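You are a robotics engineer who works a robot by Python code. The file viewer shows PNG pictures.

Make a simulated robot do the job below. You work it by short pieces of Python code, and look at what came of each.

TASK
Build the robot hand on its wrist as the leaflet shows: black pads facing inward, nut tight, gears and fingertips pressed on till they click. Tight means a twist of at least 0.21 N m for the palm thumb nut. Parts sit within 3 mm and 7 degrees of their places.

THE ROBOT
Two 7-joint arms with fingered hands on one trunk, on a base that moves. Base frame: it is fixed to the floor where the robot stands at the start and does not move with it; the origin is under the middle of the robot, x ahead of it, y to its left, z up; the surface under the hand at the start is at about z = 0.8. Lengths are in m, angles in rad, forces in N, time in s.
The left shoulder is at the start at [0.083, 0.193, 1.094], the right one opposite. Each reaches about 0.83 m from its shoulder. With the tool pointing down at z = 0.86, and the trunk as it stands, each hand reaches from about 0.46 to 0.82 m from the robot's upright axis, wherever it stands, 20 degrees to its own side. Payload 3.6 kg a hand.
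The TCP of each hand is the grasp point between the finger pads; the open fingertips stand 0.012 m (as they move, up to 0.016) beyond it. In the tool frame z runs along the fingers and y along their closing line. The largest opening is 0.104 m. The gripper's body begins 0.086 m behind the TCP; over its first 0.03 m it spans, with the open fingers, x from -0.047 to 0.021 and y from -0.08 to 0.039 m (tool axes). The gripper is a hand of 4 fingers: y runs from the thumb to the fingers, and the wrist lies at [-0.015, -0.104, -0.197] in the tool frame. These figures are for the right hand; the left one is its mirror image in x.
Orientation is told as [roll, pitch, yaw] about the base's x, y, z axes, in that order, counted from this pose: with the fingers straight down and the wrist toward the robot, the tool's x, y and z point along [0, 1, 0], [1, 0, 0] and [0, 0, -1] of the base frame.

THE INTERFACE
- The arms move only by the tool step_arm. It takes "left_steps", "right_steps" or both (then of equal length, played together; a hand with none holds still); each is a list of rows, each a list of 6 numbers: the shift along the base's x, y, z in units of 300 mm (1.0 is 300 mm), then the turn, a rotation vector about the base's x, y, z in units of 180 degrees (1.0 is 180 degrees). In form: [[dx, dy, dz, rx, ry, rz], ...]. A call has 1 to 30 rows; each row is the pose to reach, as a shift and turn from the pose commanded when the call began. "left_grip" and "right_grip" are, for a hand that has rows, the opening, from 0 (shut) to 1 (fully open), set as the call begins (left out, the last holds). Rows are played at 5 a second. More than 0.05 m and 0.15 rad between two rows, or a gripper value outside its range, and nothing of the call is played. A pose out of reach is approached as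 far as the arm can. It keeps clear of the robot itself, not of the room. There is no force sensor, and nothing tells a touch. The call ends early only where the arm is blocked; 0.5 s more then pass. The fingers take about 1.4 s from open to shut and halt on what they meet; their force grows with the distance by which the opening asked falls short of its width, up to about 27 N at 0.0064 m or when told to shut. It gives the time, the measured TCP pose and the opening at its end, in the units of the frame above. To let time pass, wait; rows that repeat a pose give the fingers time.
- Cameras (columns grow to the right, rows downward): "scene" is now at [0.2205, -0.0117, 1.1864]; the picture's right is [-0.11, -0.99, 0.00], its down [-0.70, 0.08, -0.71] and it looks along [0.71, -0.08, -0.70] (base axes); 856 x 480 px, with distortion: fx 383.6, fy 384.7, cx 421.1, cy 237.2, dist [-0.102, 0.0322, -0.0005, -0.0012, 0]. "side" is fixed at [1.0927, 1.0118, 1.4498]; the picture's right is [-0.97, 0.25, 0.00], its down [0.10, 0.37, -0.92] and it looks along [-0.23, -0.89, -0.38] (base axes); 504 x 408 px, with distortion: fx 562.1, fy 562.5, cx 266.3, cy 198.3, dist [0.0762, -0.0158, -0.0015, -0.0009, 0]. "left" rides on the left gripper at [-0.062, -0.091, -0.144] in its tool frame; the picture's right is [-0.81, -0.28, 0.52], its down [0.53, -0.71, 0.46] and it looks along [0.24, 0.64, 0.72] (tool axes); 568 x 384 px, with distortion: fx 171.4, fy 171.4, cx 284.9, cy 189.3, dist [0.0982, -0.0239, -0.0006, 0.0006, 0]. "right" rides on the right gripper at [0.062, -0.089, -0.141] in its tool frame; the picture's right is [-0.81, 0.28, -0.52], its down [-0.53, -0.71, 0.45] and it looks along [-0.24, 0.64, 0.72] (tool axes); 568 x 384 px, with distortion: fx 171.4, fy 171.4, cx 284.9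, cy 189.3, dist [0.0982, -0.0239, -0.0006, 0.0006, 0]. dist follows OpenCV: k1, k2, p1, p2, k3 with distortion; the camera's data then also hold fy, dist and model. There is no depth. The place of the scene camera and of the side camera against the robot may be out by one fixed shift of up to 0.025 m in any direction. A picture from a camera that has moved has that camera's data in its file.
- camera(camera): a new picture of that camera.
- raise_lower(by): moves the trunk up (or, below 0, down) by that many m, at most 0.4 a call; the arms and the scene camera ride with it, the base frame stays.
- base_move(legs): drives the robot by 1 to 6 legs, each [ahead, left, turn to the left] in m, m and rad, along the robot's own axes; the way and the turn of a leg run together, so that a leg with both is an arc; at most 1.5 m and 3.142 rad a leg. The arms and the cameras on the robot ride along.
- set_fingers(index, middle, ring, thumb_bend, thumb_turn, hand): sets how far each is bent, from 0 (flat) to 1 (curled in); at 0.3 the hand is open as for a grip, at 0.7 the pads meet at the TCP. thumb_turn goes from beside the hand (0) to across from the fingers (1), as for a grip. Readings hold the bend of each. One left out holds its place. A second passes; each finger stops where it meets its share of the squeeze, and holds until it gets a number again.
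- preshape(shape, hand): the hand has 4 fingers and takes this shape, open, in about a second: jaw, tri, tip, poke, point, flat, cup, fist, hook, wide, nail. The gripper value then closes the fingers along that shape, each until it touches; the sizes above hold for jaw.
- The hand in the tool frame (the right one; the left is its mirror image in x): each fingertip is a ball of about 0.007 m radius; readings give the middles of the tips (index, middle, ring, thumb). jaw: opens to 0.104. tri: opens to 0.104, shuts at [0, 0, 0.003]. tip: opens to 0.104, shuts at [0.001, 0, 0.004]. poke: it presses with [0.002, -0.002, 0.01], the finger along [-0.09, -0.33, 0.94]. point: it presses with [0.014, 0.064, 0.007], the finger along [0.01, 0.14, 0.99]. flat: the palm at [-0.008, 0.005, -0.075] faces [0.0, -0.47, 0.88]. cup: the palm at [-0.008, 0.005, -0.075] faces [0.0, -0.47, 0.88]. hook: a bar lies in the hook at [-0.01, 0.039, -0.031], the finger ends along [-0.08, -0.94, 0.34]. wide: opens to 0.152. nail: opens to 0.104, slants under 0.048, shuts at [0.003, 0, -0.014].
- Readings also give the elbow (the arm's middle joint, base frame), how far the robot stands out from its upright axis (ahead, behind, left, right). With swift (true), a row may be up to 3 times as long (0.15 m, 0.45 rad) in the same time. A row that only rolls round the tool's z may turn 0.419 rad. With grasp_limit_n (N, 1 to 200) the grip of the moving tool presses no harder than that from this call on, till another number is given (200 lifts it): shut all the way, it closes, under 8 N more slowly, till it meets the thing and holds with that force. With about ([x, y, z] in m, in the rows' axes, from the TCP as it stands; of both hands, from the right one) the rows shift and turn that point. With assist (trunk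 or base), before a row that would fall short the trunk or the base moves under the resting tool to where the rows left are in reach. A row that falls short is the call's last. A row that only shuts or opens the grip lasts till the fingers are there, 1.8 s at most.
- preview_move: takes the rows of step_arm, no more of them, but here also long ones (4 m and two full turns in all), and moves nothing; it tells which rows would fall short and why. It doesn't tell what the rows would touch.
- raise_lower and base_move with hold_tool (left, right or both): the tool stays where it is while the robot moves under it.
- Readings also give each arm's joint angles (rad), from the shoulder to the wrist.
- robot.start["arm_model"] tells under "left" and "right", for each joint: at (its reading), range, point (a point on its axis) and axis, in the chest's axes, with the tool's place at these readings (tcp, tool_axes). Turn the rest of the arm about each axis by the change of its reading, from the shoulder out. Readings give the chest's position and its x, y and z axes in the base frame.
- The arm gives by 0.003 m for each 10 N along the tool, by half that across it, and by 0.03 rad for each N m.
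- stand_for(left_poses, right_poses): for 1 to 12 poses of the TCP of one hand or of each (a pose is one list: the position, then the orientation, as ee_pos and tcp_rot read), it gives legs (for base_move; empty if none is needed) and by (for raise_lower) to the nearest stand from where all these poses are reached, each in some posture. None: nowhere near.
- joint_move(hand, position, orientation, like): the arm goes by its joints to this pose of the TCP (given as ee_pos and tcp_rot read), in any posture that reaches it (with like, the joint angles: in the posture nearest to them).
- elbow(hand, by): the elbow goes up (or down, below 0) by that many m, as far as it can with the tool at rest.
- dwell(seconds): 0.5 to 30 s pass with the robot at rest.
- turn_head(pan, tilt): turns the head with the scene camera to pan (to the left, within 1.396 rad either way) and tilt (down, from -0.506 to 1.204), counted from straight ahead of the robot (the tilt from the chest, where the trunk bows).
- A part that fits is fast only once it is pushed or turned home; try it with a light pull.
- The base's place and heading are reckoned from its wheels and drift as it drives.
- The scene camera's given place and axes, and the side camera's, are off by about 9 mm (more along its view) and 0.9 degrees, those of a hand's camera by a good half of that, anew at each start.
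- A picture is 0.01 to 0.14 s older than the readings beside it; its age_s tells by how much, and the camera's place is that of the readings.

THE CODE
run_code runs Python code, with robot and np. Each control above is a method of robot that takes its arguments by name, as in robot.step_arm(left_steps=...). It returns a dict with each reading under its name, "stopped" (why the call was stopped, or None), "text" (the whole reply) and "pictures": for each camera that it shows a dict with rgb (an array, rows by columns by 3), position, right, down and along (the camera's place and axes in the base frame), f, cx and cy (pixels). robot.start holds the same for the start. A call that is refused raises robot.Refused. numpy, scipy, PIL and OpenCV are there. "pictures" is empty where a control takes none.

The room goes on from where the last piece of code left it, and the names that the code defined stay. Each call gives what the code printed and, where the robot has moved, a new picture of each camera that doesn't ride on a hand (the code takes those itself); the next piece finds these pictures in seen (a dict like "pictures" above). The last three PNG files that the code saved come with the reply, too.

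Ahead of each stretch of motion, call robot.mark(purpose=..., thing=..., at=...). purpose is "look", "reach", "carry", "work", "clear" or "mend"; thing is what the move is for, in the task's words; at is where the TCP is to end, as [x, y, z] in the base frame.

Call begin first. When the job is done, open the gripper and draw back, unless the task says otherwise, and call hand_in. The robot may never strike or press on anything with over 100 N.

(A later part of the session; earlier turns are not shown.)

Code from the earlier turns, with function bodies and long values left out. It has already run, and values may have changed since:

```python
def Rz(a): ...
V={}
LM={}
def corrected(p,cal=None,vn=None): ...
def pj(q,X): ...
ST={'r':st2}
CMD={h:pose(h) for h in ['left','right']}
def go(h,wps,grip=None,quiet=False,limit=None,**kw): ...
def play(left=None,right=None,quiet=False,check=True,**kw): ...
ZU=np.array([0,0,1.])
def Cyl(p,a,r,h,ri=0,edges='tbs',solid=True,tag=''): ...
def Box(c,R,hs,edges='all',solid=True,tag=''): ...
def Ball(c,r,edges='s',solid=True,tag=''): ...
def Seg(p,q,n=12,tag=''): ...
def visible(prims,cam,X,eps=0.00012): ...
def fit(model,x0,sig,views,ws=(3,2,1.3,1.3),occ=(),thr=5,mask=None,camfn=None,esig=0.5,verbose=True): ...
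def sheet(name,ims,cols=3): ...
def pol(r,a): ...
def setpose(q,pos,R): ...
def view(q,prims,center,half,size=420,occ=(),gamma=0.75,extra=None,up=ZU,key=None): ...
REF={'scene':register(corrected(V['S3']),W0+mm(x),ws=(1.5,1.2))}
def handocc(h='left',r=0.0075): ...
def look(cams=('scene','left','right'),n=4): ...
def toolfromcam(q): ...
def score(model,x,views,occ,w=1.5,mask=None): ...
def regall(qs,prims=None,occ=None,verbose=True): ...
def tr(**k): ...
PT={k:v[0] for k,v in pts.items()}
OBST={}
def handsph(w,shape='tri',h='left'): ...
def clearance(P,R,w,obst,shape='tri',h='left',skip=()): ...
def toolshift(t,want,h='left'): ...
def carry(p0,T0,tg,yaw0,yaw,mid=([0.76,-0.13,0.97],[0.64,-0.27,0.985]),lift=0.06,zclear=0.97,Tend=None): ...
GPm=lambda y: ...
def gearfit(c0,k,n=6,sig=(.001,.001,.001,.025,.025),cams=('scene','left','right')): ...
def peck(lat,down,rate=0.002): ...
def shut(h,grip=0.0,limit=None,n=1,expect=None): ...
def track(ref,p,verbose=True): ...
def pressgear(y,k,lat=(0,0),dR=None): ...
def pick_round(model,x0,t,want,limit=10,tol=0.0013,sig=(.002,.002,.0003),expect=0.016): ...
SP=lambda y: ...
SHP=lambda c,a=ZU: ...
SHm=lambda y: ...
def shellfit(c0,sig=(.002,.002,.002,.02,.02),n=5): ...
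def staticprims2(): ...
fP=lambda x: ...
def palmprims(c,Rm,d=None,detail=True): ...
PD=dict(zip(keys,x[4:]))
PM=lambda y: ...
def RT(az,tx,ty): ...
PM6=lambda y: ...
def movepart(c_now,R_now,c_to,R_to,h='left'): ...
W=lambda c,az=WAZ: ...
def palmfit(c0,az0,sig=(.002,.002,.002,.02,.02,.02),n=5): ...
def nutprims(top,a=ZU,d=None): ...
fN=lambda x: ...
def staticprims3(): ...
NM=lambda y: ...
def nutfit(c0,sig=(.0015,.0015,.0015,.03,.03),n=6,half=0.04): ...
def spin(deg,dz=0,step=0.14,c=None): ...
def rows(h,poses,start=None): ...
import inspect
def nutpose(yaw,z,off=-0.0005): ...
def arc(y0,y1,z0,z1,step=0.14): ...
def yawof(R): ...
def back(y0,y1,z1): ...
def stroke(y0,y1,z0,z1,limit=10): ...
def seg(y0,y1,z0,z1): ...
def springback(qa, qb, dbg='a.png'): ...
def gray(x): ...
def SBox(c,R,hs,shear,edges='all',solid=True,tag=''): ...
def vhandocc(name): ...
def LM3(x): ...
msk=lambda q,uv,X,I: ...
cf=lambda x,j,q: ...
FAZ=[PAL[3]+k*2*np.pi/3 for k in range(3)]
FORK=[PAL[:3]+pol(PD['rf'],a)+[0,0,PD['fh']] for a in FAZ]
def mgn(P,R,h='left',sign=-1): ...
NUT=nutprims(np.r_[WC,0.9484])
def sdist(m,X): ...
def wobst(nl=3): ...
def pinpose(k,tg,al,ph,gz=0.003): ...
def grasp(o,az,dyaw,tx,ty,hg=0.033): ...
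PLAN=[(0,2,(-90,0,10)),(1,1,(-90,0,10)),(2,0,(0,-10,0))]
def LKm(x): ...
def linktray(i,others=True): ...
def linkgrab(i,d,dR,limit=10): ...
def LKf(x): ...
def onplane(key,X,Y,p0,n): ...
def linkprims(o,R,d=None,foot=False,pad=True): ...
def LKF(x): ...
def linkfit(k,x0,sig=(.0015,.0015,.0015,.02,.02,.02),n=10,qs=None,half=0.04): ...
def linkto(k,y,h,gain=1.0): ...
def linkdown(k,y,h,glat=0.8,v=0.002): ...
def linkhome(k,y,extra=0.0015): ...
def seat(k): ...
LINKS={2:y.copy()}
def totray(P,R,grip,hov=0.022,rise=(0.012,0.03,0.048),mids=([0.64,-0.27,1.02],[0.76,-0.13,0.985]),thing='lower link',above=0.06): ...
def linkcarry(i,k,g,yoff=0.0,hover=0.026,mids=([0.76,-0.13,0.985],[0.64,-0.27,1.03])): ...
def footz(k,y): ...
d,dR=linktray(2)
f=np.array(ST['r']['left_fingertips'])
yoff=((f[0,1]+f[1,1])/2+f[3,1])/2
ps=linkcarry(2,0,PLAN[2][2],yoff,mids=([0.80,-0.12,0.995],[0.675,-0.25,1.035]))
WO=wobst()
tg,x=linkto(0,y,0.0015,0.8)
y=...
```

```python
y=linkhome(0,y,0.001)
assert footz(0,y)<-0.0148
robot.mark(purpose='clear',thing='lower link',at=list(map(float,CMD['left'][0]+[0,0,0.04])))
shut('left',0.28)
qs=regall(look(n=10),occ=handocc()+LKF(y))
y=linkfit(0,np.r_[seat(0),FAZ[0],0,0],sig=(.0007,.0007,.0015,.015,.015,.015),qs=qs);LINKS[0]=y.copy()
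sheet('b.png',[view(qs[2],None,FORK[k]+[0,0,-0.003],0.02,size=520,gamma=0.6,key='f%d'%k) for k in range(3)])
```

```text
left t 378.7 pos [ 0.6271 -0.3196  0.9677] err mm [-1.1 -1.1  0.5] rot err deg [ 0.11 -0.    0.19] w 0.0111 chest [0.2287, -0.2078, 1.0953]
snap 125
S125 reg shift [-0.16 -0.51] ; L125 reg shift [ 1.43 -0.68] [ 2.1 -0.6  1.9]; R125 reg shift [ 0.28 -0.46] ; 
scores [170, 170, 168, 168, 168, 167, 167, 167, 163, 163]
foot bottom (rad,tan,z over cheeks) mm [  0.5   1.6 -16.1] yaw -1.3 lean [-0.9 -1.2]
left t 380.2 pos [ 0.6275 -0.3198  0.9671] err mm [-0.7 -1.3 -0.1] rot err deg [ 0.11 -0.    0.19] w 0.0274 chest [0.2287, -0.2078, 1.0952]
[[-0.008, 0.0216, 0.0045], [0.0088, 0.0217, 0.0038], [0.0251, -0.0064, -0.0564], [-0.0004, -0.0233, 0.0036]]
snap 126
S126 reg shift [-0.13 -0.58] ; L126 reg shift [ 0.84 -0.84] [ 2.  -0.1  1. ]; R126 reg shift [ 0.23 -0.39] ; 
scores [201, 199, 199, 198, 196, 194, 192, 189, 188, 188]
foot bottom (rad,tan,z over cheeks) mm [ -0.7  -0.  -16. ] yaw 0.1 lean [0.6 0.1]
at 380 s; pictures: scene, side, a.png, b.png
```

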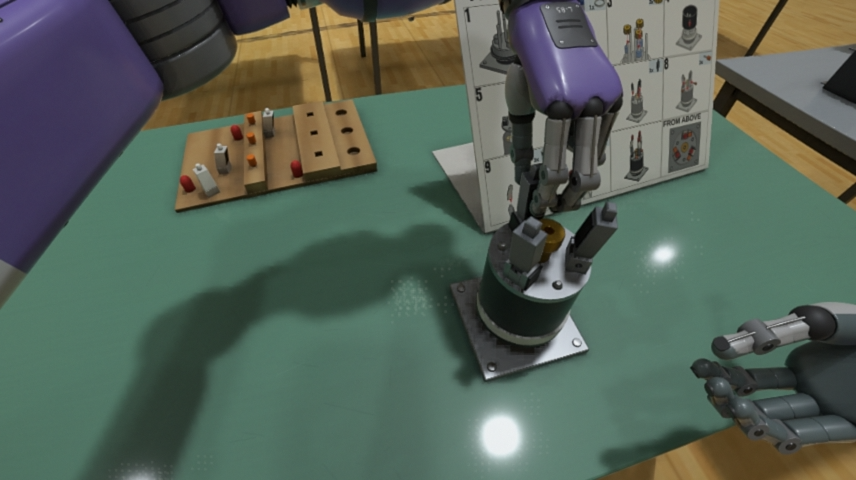

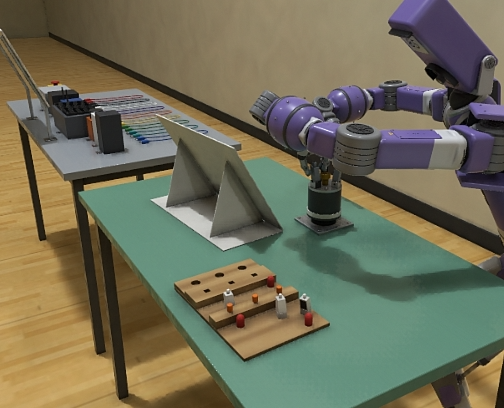

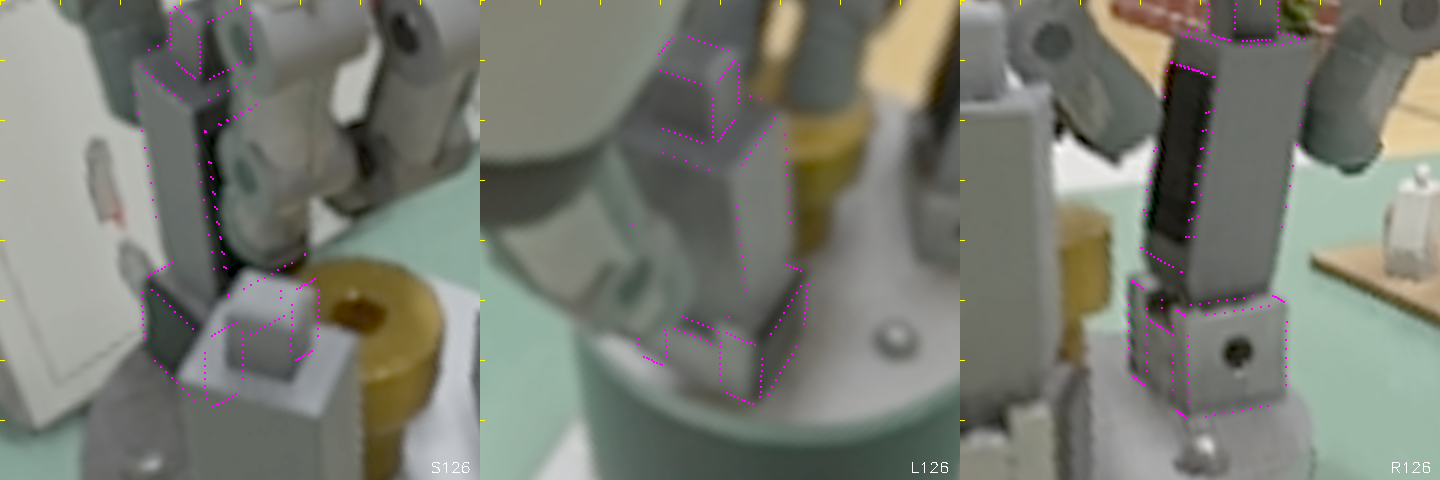

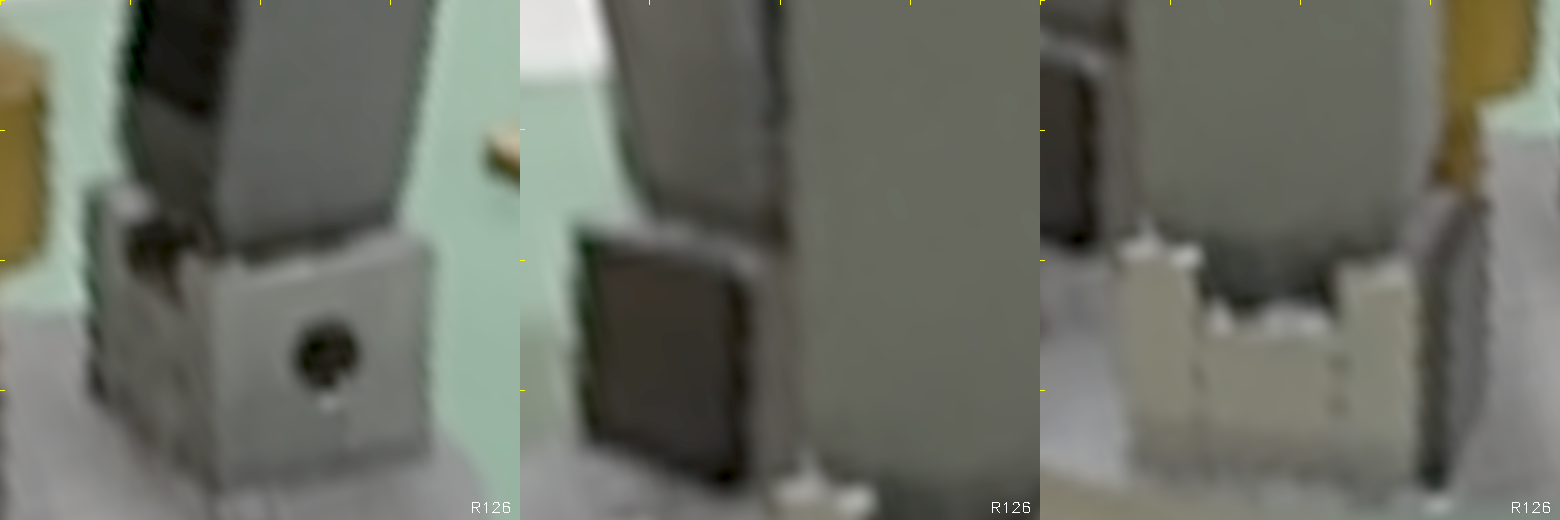

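```python
W1=staticprims3()+NUT+sum([linkprims(v[:3],RT(*v[3:])) for v in LINKS.values()],[])
Rk=Rz(FAZ[0]);print('hole A',(Rk.T@(onplane('f0',326,356,FORK[0]-Rk[:,1]*PD['ft'],Rk[:,1])-FORK[0])*1000).round(1),[ (Rk.T@(onplane('f0',X,Y,FORK[0]-Rk[:,1]*PD['ft'],Rk[:,1])-FORK[0])*1000).round(1) for X,Y in ((293,358),(359,354),(326,321),(326,392))])
def regv(name):
    p=V[name];q=corrected(p)
    if p['typ'] in REF: q=track(REF[p['typ']],p,False)
    return regall([q],prims=staticprims3(),occ=vhandocc(name),verbose=False)[0]
def handview(n,cams='RS',half=0.06,shape='tri'):
    qL=regv('L%d'%n);P,R=toolfromcam(qL);st=V['L%d'%n]['st'];f=np.array(st['left_fingertips'])
    w=((f[0,1]+f[1,1])/2-f[3,1])-0.014;yo=((f[0,1]+f[1,1])/2+f[3,1])/2
    a=handsph(w,shape);pr=[Ball(P+R@(s[:3]+[0,yo,0]),s[3],solid=False) for s in a if s[4]<4][::2]
    return [view(regv(c+str(n)),pr,P-R[:,2]*0.03,half,size=520,gamma=0.6) for c in cams]
sheet('a.png',handview(122)+handview(105)+handview(114),3)
```

```text
hole A [  0.1 -11.2  -7.4] [array([ -2.7, -11.2,  -7.1]), array([  2.9, -11.2,  -7.6]), array([  0.1, -11.2,  -4.6]), array([  0.1, -11.2, -10.2])]
at 380 s; pictures: a.png
```

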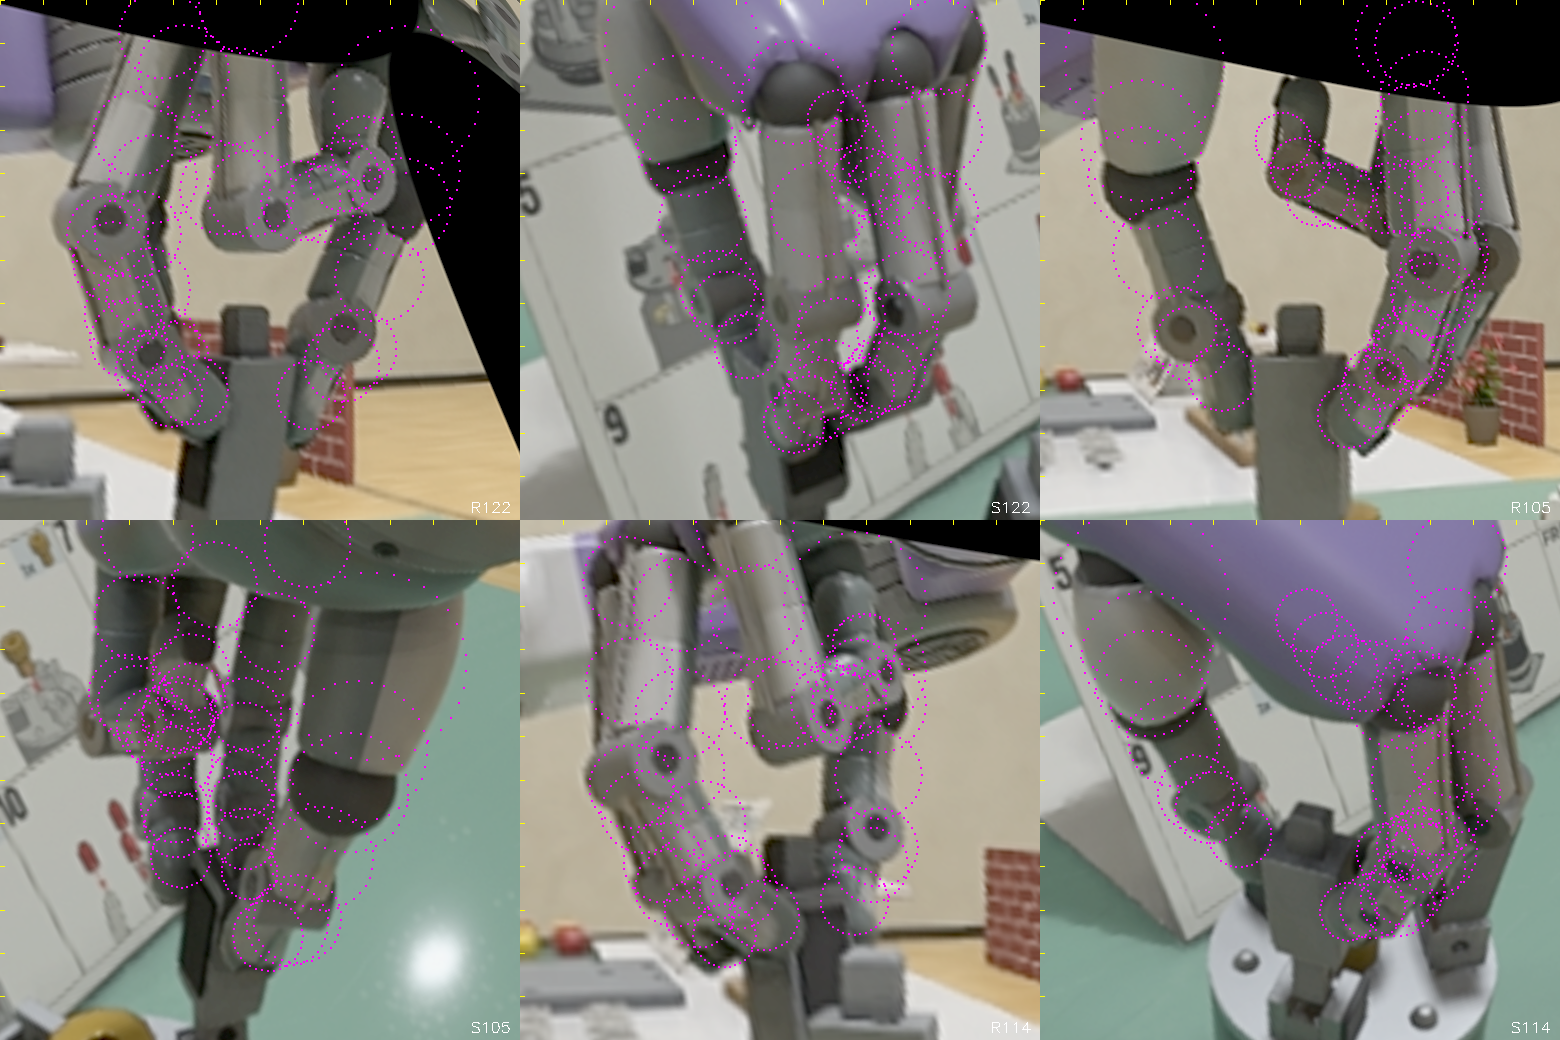

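```python
def handsph(w,shape='tri',h='left'):
    out=[]
    def chain(pts,rs,tag):
        for a,b,r0,r1 in zip(pts[:-1],pts[1:],rs[:-1],rs[1:]):
            for t in np.linspace(0,1,6): out.append((*(np.array(a)*(1-t)+np.array(b)*t),r0*(1-t)+r1*t,tag))
    y=w/2+0.007
    xs={'tri':[-0.009,0.009,None],'jaw':[-0.006,0.011,0.028],'tip':[-0.001,None,None]}[shape]
    for i,(x,xb) in enumerate(zip(xs,[-0.012,0.008,0.028])):
        if x is None: chain([[xb-0.003,-0.005,-0.062],[xb-0.002,-0.003,-0.050],[xb-0.001,0.021,-0.042],[xb,0.024,-0.078]],[0.007,0.0075,0.0085,0.009],i);continue
        f=np.array([x,y,0.004 if i<2 else 0]);s=np.clip((0.059-y)/0.05,0,1.1);a1=s*0.72;a2=s*0.55-0.2
        dip=f+0.013*np.array([0,np.sin(a1),-np.cos(a1)]);pip=dip+0.0255*np.array([0,np.sin(a2),-np.cos(a2)]);dip[0]+=(xb-x)*0.15;pip[0]+=(xb-x)*0.45
        chain([f,dip,pip,[xb,0.024,-0.078]],[0.007,0.0075,0.0085,0.009],i)
        for dx in (-0.003,0.003): out.append((*(f+[dx,0.0025,0.0055]),0.003,i))
    f=np.array([0,-y,0.003]);s=np.clip((0.058-y)/0.043,0,1.1);ip=f+0.021*np.array([0,-np.sin(s*0.57),-np.cos(s*0.57)])
    chain([f,ip,[0,-0.036+0.3*(0.015-y),-0.045],[0,-0.034,-0.067],[0,-0.03,-0.085]],[0.007,0.008,0.011,0.015,0.019],3)
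    for dx in (-0.003,0.003): out.append((*(f+[dx,-0.002,0.0055]),0.003,3))
    for x in (-0.008,0.01,0.03):
        for yy,zz_ in ((0.022,-0.085),(0.0,-0.097),(-0.025,-0.11),(-0.04,-0.125)): out.append((x,yy,zz_,0.017,4))
    out.append((-0.062,-0.091,-0.144,0.022,5));out.append((0.015,-0.104,-0.197,0.05,6));out.append((0.013,-0.055,-0.14,0.036,6))
    a=np.array(out)
    if h=='right': a[:,0]*=-1
    return a
pc=np.array([0.8784,0.0546,0.831])
cand=[]
for k,p in V.items():
    if p['typ']!='left': continue
    q=corrected(p);d=np.linalg.norm(pc-q['position']);u=pj(q,pc);a=(pc-q['position'])@q['along']/d
    if a>0.4 and 10<u[0]<558 and 10<u[1]<374 and d<0.3: cand.append((d,k))
cand.sort();print(cand)
sheet('a.png',[view(corrected(V[k]),None,pc+[-0.01,0.01,0],0.1,size=400,gamma=0.6) for d,k in cand[:16]],4)
```

```text
[(0.18390905494055665, 'L112'), (0.18967056626043757, 'L49'), (0.2017400852408301, 'L42'), (0.2020884247095044, 'L111'), (0.20506746831352105, 'L48'), (0.20855192234351047, 'L33'), (0.21637148616571056, 'L102'), (0.21679743124110312, 'L103'), (0.2171802724849567, 'L41'), (0.22764296690704386, 'L120'), (0.2291317927738782, 'L32'), (0.23797072826545995, 'L101'), (0.24598346756227454, 'L119'), (0.2607677753622506, 'L5'), (0.2792072494954704, 'L73'), (0.2792787956425948, 'L72'), (0.2833677783885749, 'L4')]
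at 380 s; pictures: a.png
```

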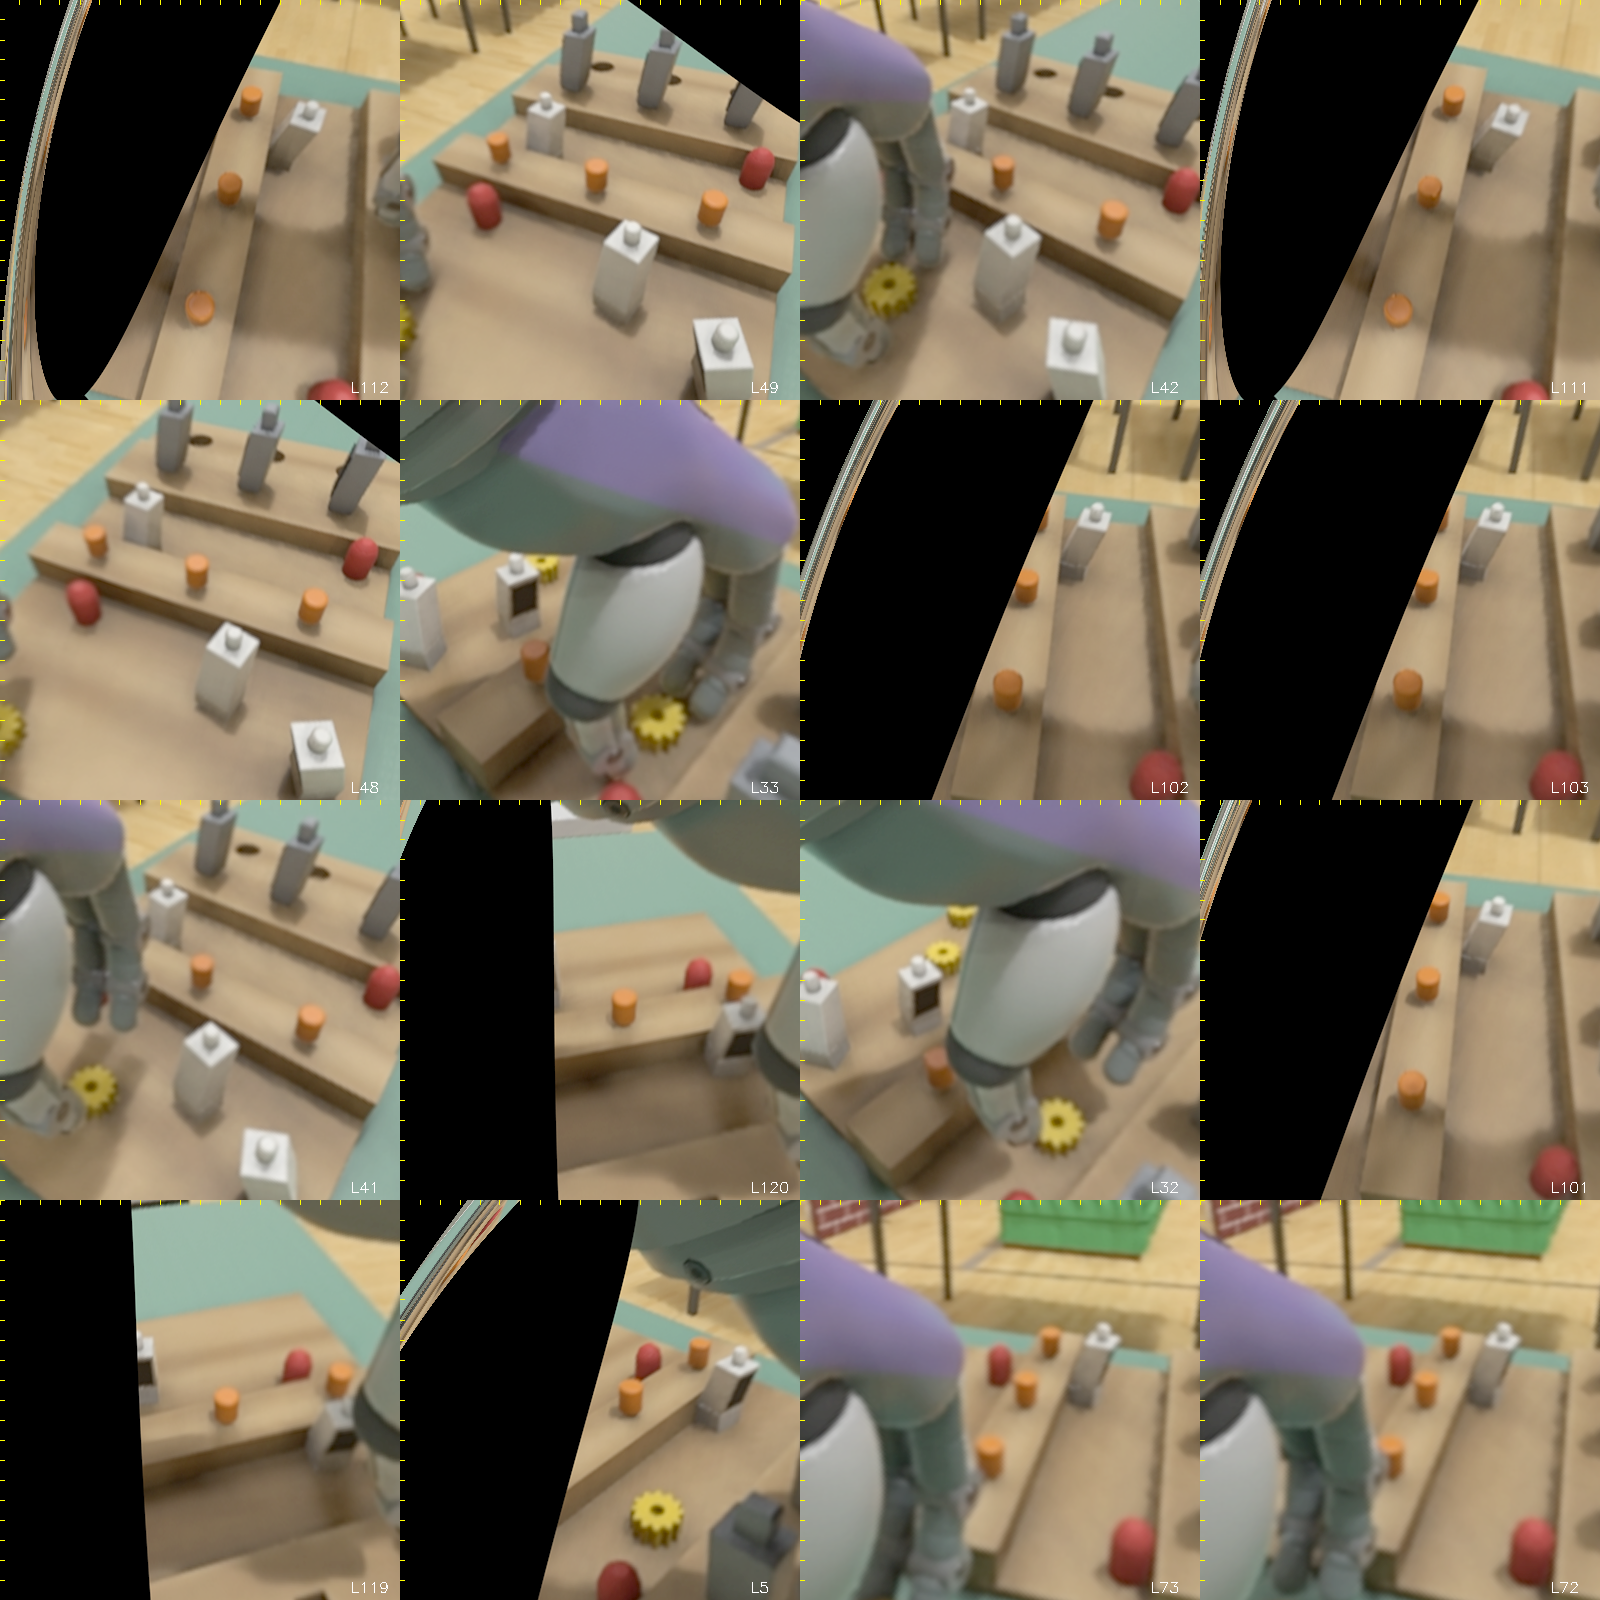

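```python
cd=[PT['d%d'%i]-[0,0,0.023] for i in (1,2,3)]
L_=[('L49',cd[0]),('L42',cd[0]),('L33',cd[0]),('L72',cd[0]),('L49',cd[1]),('L42',cd[1]),('L33',cd[1]),('L72',cd[1]),('L112',cd[2]),('L102',cd[2]),('L5',cd[2]),('L18',cd[2]),('L120',cd[2]),('L49',cd[2]),('S24',cd[0]),('S24',cd[1])]
sheet('a.png',[view(corrected(V[k]),None,c,0.034,size=400,gamma=0.7) for k,c in L_],4)
```

```text
at 380 s; pictures: a.png
```

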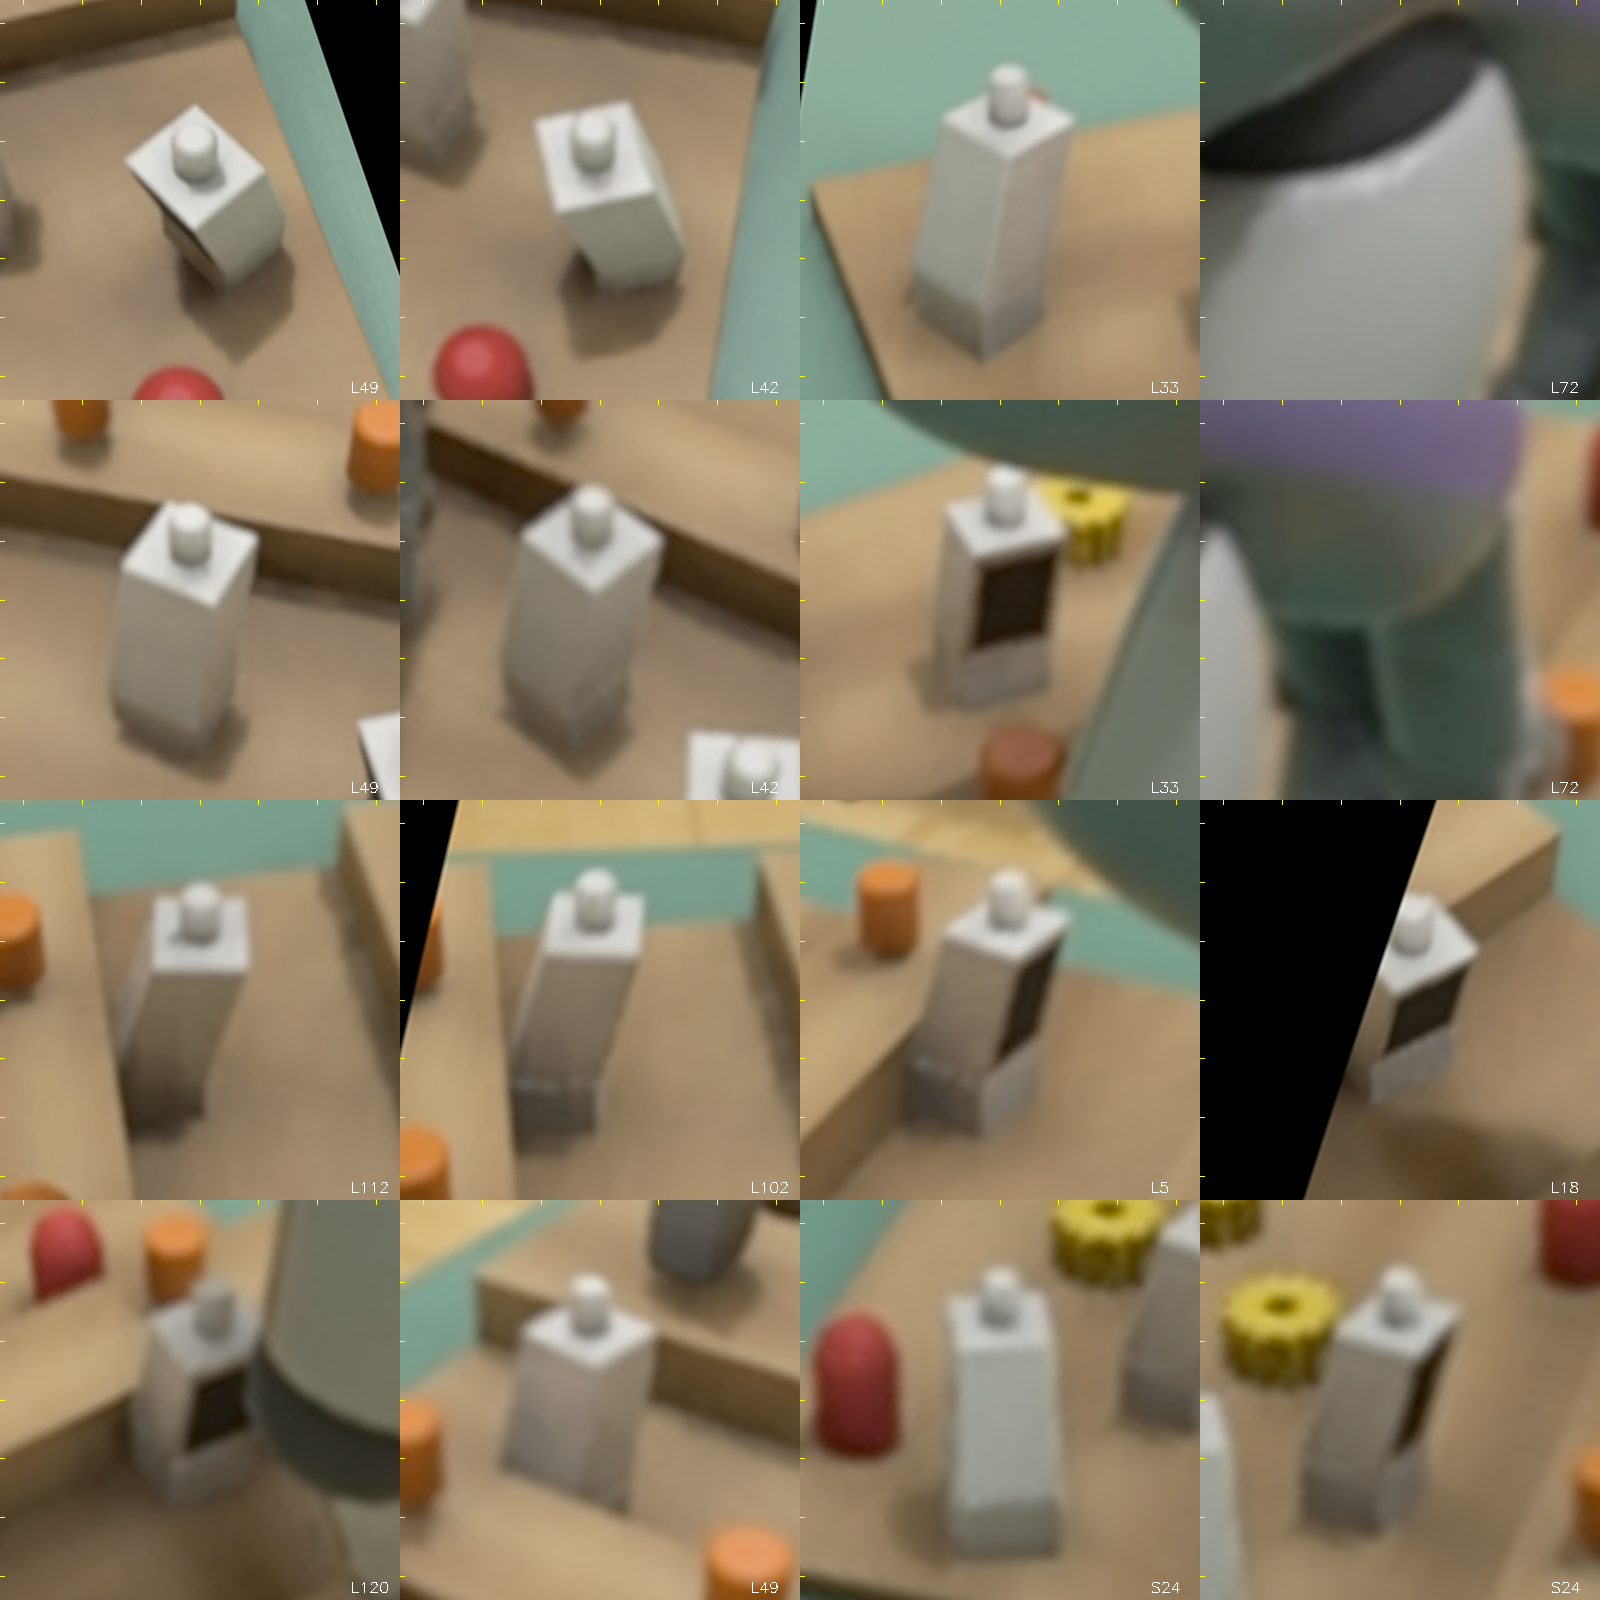

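```python
DD=dict(a0=0.0075,b0=0.009,h0=0.011,a1=0.007,b1=0.008,h=0.039,s=-0.008,pr=0.0033,ph=0.008,p0=0.016,p1=0.036,pw=0.0063)
def distprims(o,R,d=None,pad=True):
    d=d or DD;k=d['s']/(d['h']-d['h0']);hm=(d['h']+d['h0'])/2
    pr=[Box(o+R@[0,0,d['h0']/2],R,[d['a0'],d['b0'],d['h0']/2],tag='base'),
        SBox(o+R@[d['s']/2,0,hm],R,[min(d['a1'],d['a0']),min(d['b1'],d['b0']),(d['h']-d['h0'])/2],k,edges='',tag='body'),
        Cyl(o+R@[d['s'],0,d['h']],R[:,2],d['pr'],d['ph'],edges='tsb',tag='peg')]
    cs=[(1,1),(1,-1),(-1,-1),(-1,1)]
    B=[o+R@[i*d['a0'],j*d['b0'],d['h0']] for i,j in cs];T=[o+R@[d['s']+i*d['a1'],j*d['b1'],d['h']] for i,j in cs]
    for n in range(4): pr+=[Seg(B[n],T[n],12,'edge'),Seg(T[n],T[(n+1)%4],9,'top')]
    if pad:
        xf=lambda z:-d['a0']+(z-d['h0'])/(d['h']-d['h0'])*(d['s']-d['a1']+d['a0'])-0.0004
        C=[o+R@[xf(z),j*d['pw'],z] for z,j in ((d['p0'],1),(d['p0'],-1),(d['p1'],-1),(d['p1'],1))]
        for n in range(4): pr.append(Seg(C[n],C[(n+1)%4],7,'pad'))
    return pr
vs=['L49','L42','L48','L41','L33','L32','L112','L111','L102','L101','L5','L4','L18','L120','L119','L72','S24']
qv=[corrected(V[k]) for k in vs];OC={k:vhandocc(k) for k in vs}
msk=lambda q,uv,X,I: visible(OC[q['name']],q['position'],X)
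BLK=OBST['blkP']+OBST['blkL']
DK=[]
for i,az in enumerate((-150,95,108)):
    best=None
    for da in (-20,-10,0,10,20):
        a=np.radians(az+da);o=np.r_[PT['d%d'%(i+1)][:2]+pol(0.008,a)[:2],0.808]
        m=lambda x:distprims(x[:3],Rz(x[3]))
        x,sd=fit(m,np.r_[o,a],(.002,.002,.001,.1),qv,ws=(2.5,2,1.5),occ=BLK,mask=msk,verbose=False);s=score(m,x,qv,BLK,mask=msk)
        if best is None or s>best[0]: best=(s,x)
    print(i,best[0],best[1],np.degrees(best[1][3]));DK.append(best[1])
kd=list(DD)
PIN0=[LM['pin%d'%i] for i in (1,2,3)];TIP0=[PT['tip%d'%i] for i in (1,2,3)]
def tipprims(bot,a=ZU,r=0.0075,hc=0.0175): return [Cyl(bot,a,r,hc,edges='sb',tag='tip'),Ball(bot+a*hc,r,tag='dome')]
def TM(x):
    d=dict(zip(kd,x[10:10+len(kd)]));u=x[10+len(kd):]
    pr=sum([distprims(np.r_[x[3*i:3*i+2],x[9]],Rz(x[3*i+2]),d) for i in range(3)],[])
    pr+=[Cyl(np.r_[u[2*i:2*i+2],u[6]],ZU,u[7],u[8],tag='pin') for i in range(3)]
    for i in range(3): pr+=tipprims(np.r_[u[9+2*i:11+2*i],x[9]],ZU,u[15],u[16])
    return pr
x0=np.r_[np.concatenate([v[[0,1,3]] for v in DK]),0.808,[DD[k] for k in kd],np.concatenate([p[:2] for p in PIN0]),0.825,0.005,0.012,np.concatenate([p[:2] for p in TIP0]),0.0075,0.0175]
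n0=len(x0);sig=np.r_[[.001,.001,.05]*3,.001,[.001]*len(kd),[.0015]*6,.001,.0005,.001,[.0015]*6,.0005,.001,[.0012]*(3*len(vs))]
cf=lambda x,j,q:setpose(q,q['position']+x[n0+3*j:n0+3+3*j],q['R'])
x,sd=fit(lambda x:TM(x[:n0]),np.r_[x0,np.zeros(3*len(vs))],sig,qv,ws=(2.5,2,1.5,1.2,1.0),occ=BLK,mask=msk,camfn=cf)
xt=x.copy();u=x[10+len(kd):n0]
print(x[:10],np.degrees(x[[2,5,8]]),dict(zip(kd,(x[10:10+len(kd)]*1000).round(2))),u)
QQ={q['name']:cf(x,j,q) for j,q in enumerate(qv)}
sheet('a.png',[view(QQ[k],TM(x[:n0]),c,0.034,size=400,gamma=0.7,occ=BLK) for k,c in L_],4)
```

```text
0 623.2845636946217 [ 0.7818  0.0903  0.8086 -2.3467] -134.45390512065342
1 588.8122324339187 [0.8333 0.091  0.8086 1.6926] 96.9774959092628
2 1088.0075945799872 [0.9312 0.0479 0.8078 1.8588] 106.50333884364983
fit: [('L49', 943, 0.2), ('L42', 814, 0.21), ('L48', 954, 0.21), ('L41', 806, 0.2), ('L33', 417, 0.26), ('L32', 431, 0.27), ('L112', 432, 0.2), ('L111', 436, 0.2), ('L102', 389, 0.19), ('L101', 405, 0.18), ('L5', 432, 0.21), ('L4', 452, 0.22), ('L18', 132, 0.24), ('L120', 202, 0.24), ('L119', 253, 0.23), ('L72', 562, 0.32), ('S24', 1048, 0.2)]
[ 0.7821  0.091  -2.3618  0.8332  0.0905  1.6833  0.9312  0.0475  1.7718  0.8074] [-135.3191   96.4482  101.5192] {'a0': 7.76, 'b0': 8.84, 'h0': 10.88, 'a1': 7.58, 'b1': 8.15, 'h': 39.55, 's': -7.09, 'pr': 3.3, 'ph': 8.22, 'p0': 15.2, 'p1': 39.29, 'pw': 7.65} [ 0.8229  0.0349  0.8795  0.0548  0.936   0.0747  0.8288  0.0057  0.0065  0.8251 -0.0289  0.9201  0.1006  0.7884  0.1294  0.0078  0.0168]
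at 380 s; pictures: a.png
```

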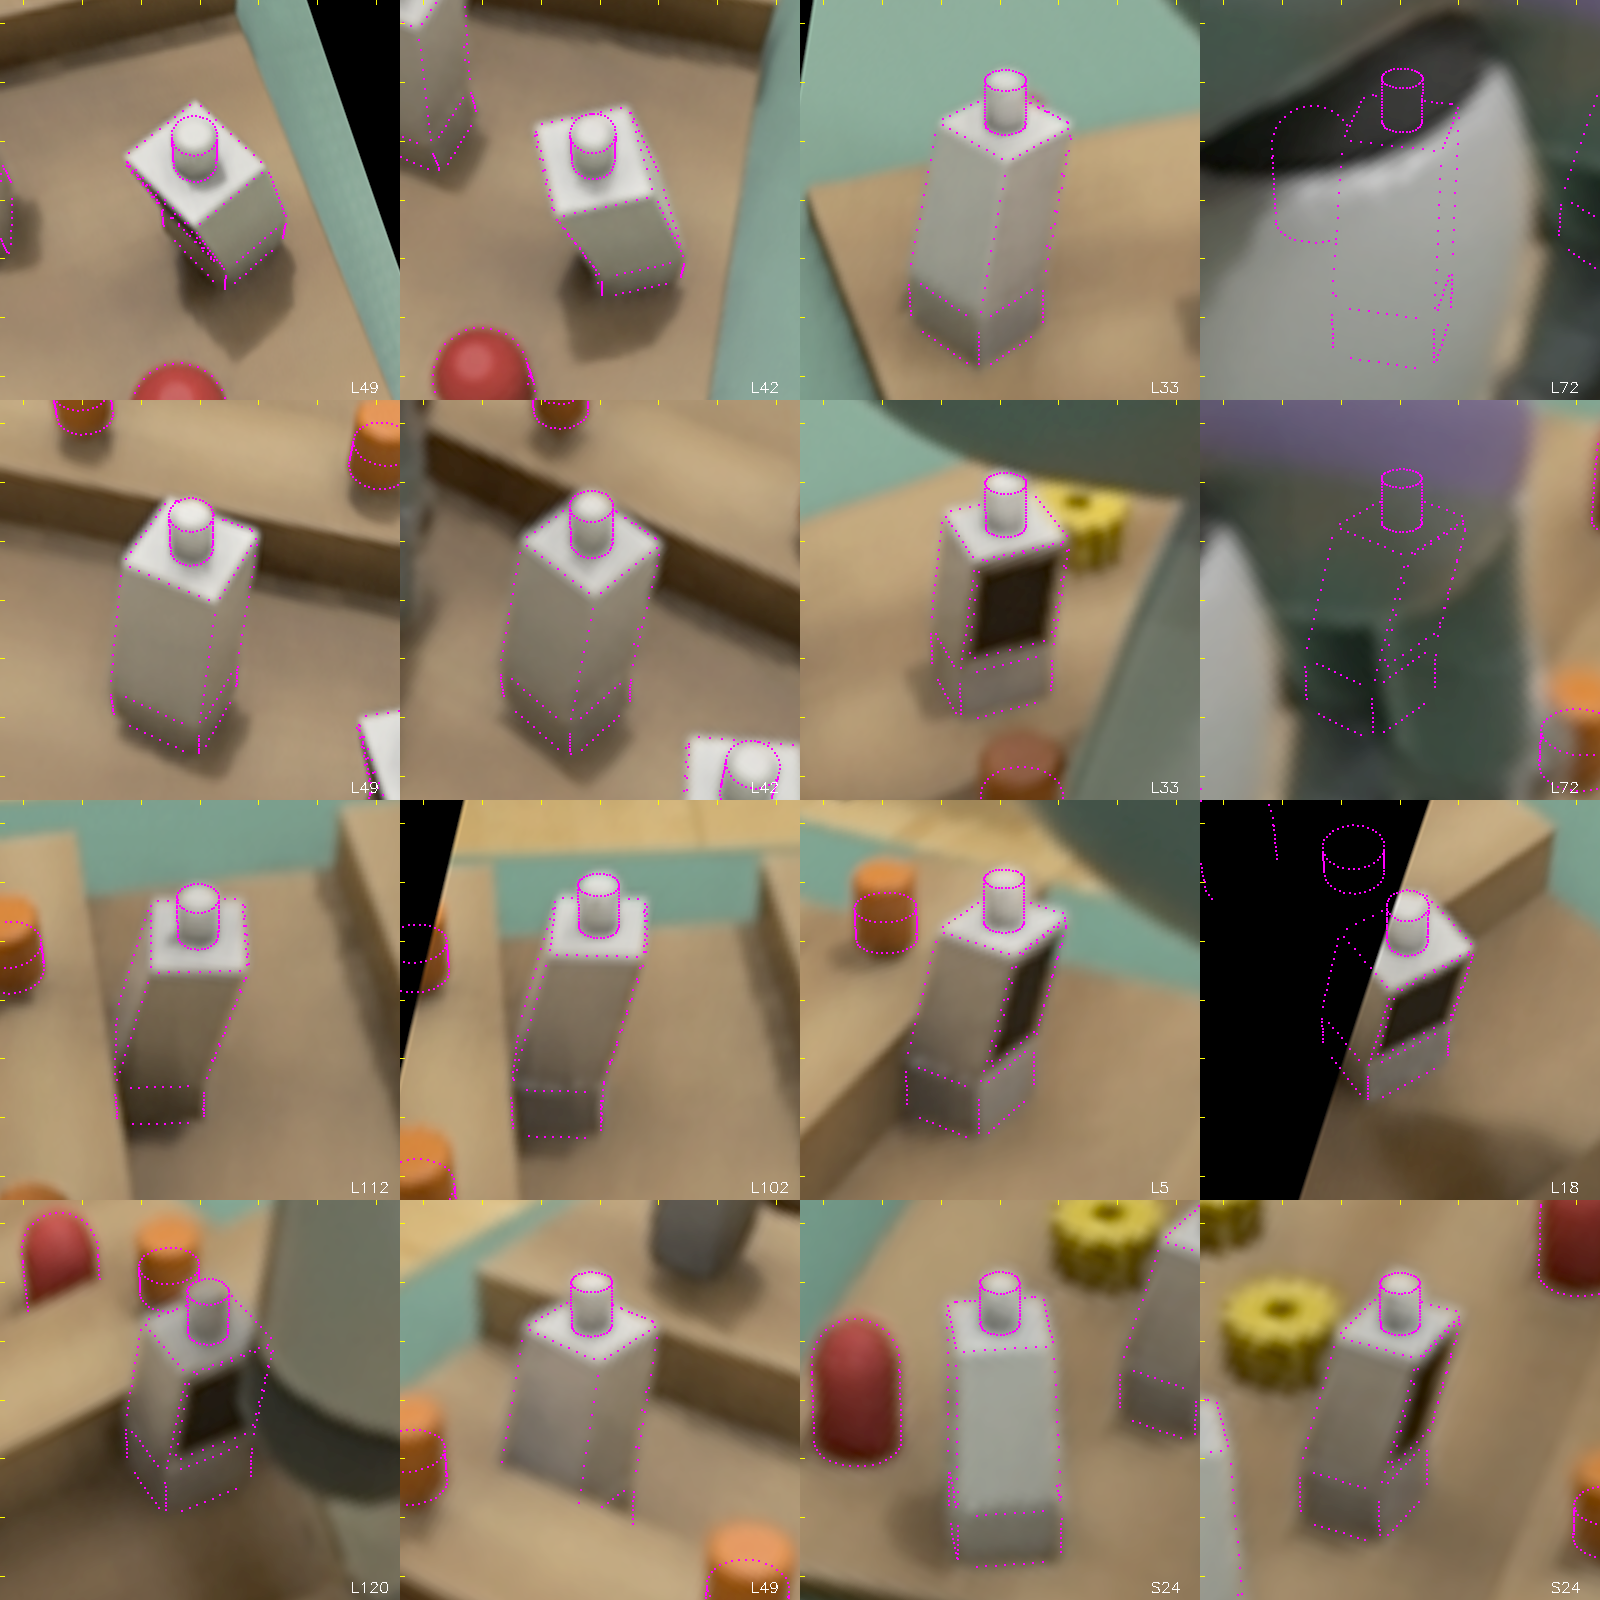

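```python
x1=xt.copy();j0=10+len(kd);x1[j0+8]=0.012;x1[10+kd.index('p1')]=0.036;x1[10+kd.index('pw')]=0.0066;x1[10+kd.index('p0')]=0.0145
x1[j0+6]=0.829
x,sd=fit(lambda x:TM(x[:n0]),x1,sig,qv,ws=(1.5,1.2,1.0),occ=BLK,mask=msk,camfn=cf)
xt=x.copy();u=x[j0:n0];print(dict(zip(kd,(x[10:j0]*1000).round(2))),u,np.degrees(x[[2,5,8]]))
DD.update(dict(zip(kd,x[10:j0])));DK=[(np.r_[x[3*i:3*i+2],x[9]],x[3*i+2]) for i in range(3)]
PINS=[np.r_[u[2*i:2*i+2],u[6]+u[8]] for i in range(3)];TIPS=[np.r_[u[9+2*i:11+2*i],x[9]] for i in range(3)];TD=dict(r=u[15],hc=u[16])
QQ={q['name']:cf(x,j,q) for j,q in enumerate(qv)}
sheet('a.png',[view(QQ[k],TM(x[:n0]),PINS[i]-[0,0,0.008],0.02,size=400,gamma=0.7,occ=BLK) for k,i in (('L49',0),('L49',1),('L42',0),('L102',0),('L112',1),('L120',1),('L72',0),('S24',0))],4)
print(OBST['blkP'],OBST['blkL'])
```

```text
fit: [('L49', 976, 0.2), ('L42', 832, 0.21), ('L48', 1005, 0.22), ('L41', 833, 0.21), ('L33', 393, 0.26), ('L32', 417, 0.28), ('L112', 492, 0.2), ('L111', 495, 0.18), ('L102', 416, 0.18), ('L101', 461, 0.17), ('L5', 457, 0.22), ('L4', 465, 0.23), ('L18', 134, 0.33), ('L120', 226, 0.22), ('L119', 272, 0.24), ('L72', 582, 0.27), ('S24', 1060, 0.2)]
{'a0': 7.75, 'b0': 8.84, 'h0': 10.94, 'a1': 7.57, 'b1': 8.14, 'h': 39.56, 's': -7.07, 'pr': 3.3, 'ph': 8.18, 'p0': 14.88, 'p1': 39.14, 'pw': 7.4} [ 0.8229  0.0349  0.8795  0.0548  0.936   0.0747  0.8291  0.0057  0.0127  0.8251 -0.0288  0.92    0.1006  0.7884  0.1293  0.0078  0.0167] [-135.3423   96.2724  101.3768]
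[{'k': 'box', 'c': array([0.8788, 0.055 , 0.8165]), 'R': array([[ 0.9427, -0.3336,  0.    ],
       [ 0.3336,  0.9427,  0.    ],
       [ 0.    ,  0.    ,  1.    ]]), 'hs': array([0.1   , 0.0145, 0.0085]), 'e': 'all', 'solid': True, 'tag': ''}] [{'k': 'box', 'c': array([ 0.9097, -0.0308,  0.8165]), 'R': array([[ 0.9427, -0.3336,  0.    ],
       [ 0.3336,  0.9427,  0.    ],
       [ 0.    ,  0.    ,  1.    ]]), 'hs': array([0.1   , 0.02  , 0.0085]), 'e': 'all', 'solid': True, 'tag': ''}]
at 380 s; pictures: a.png
```

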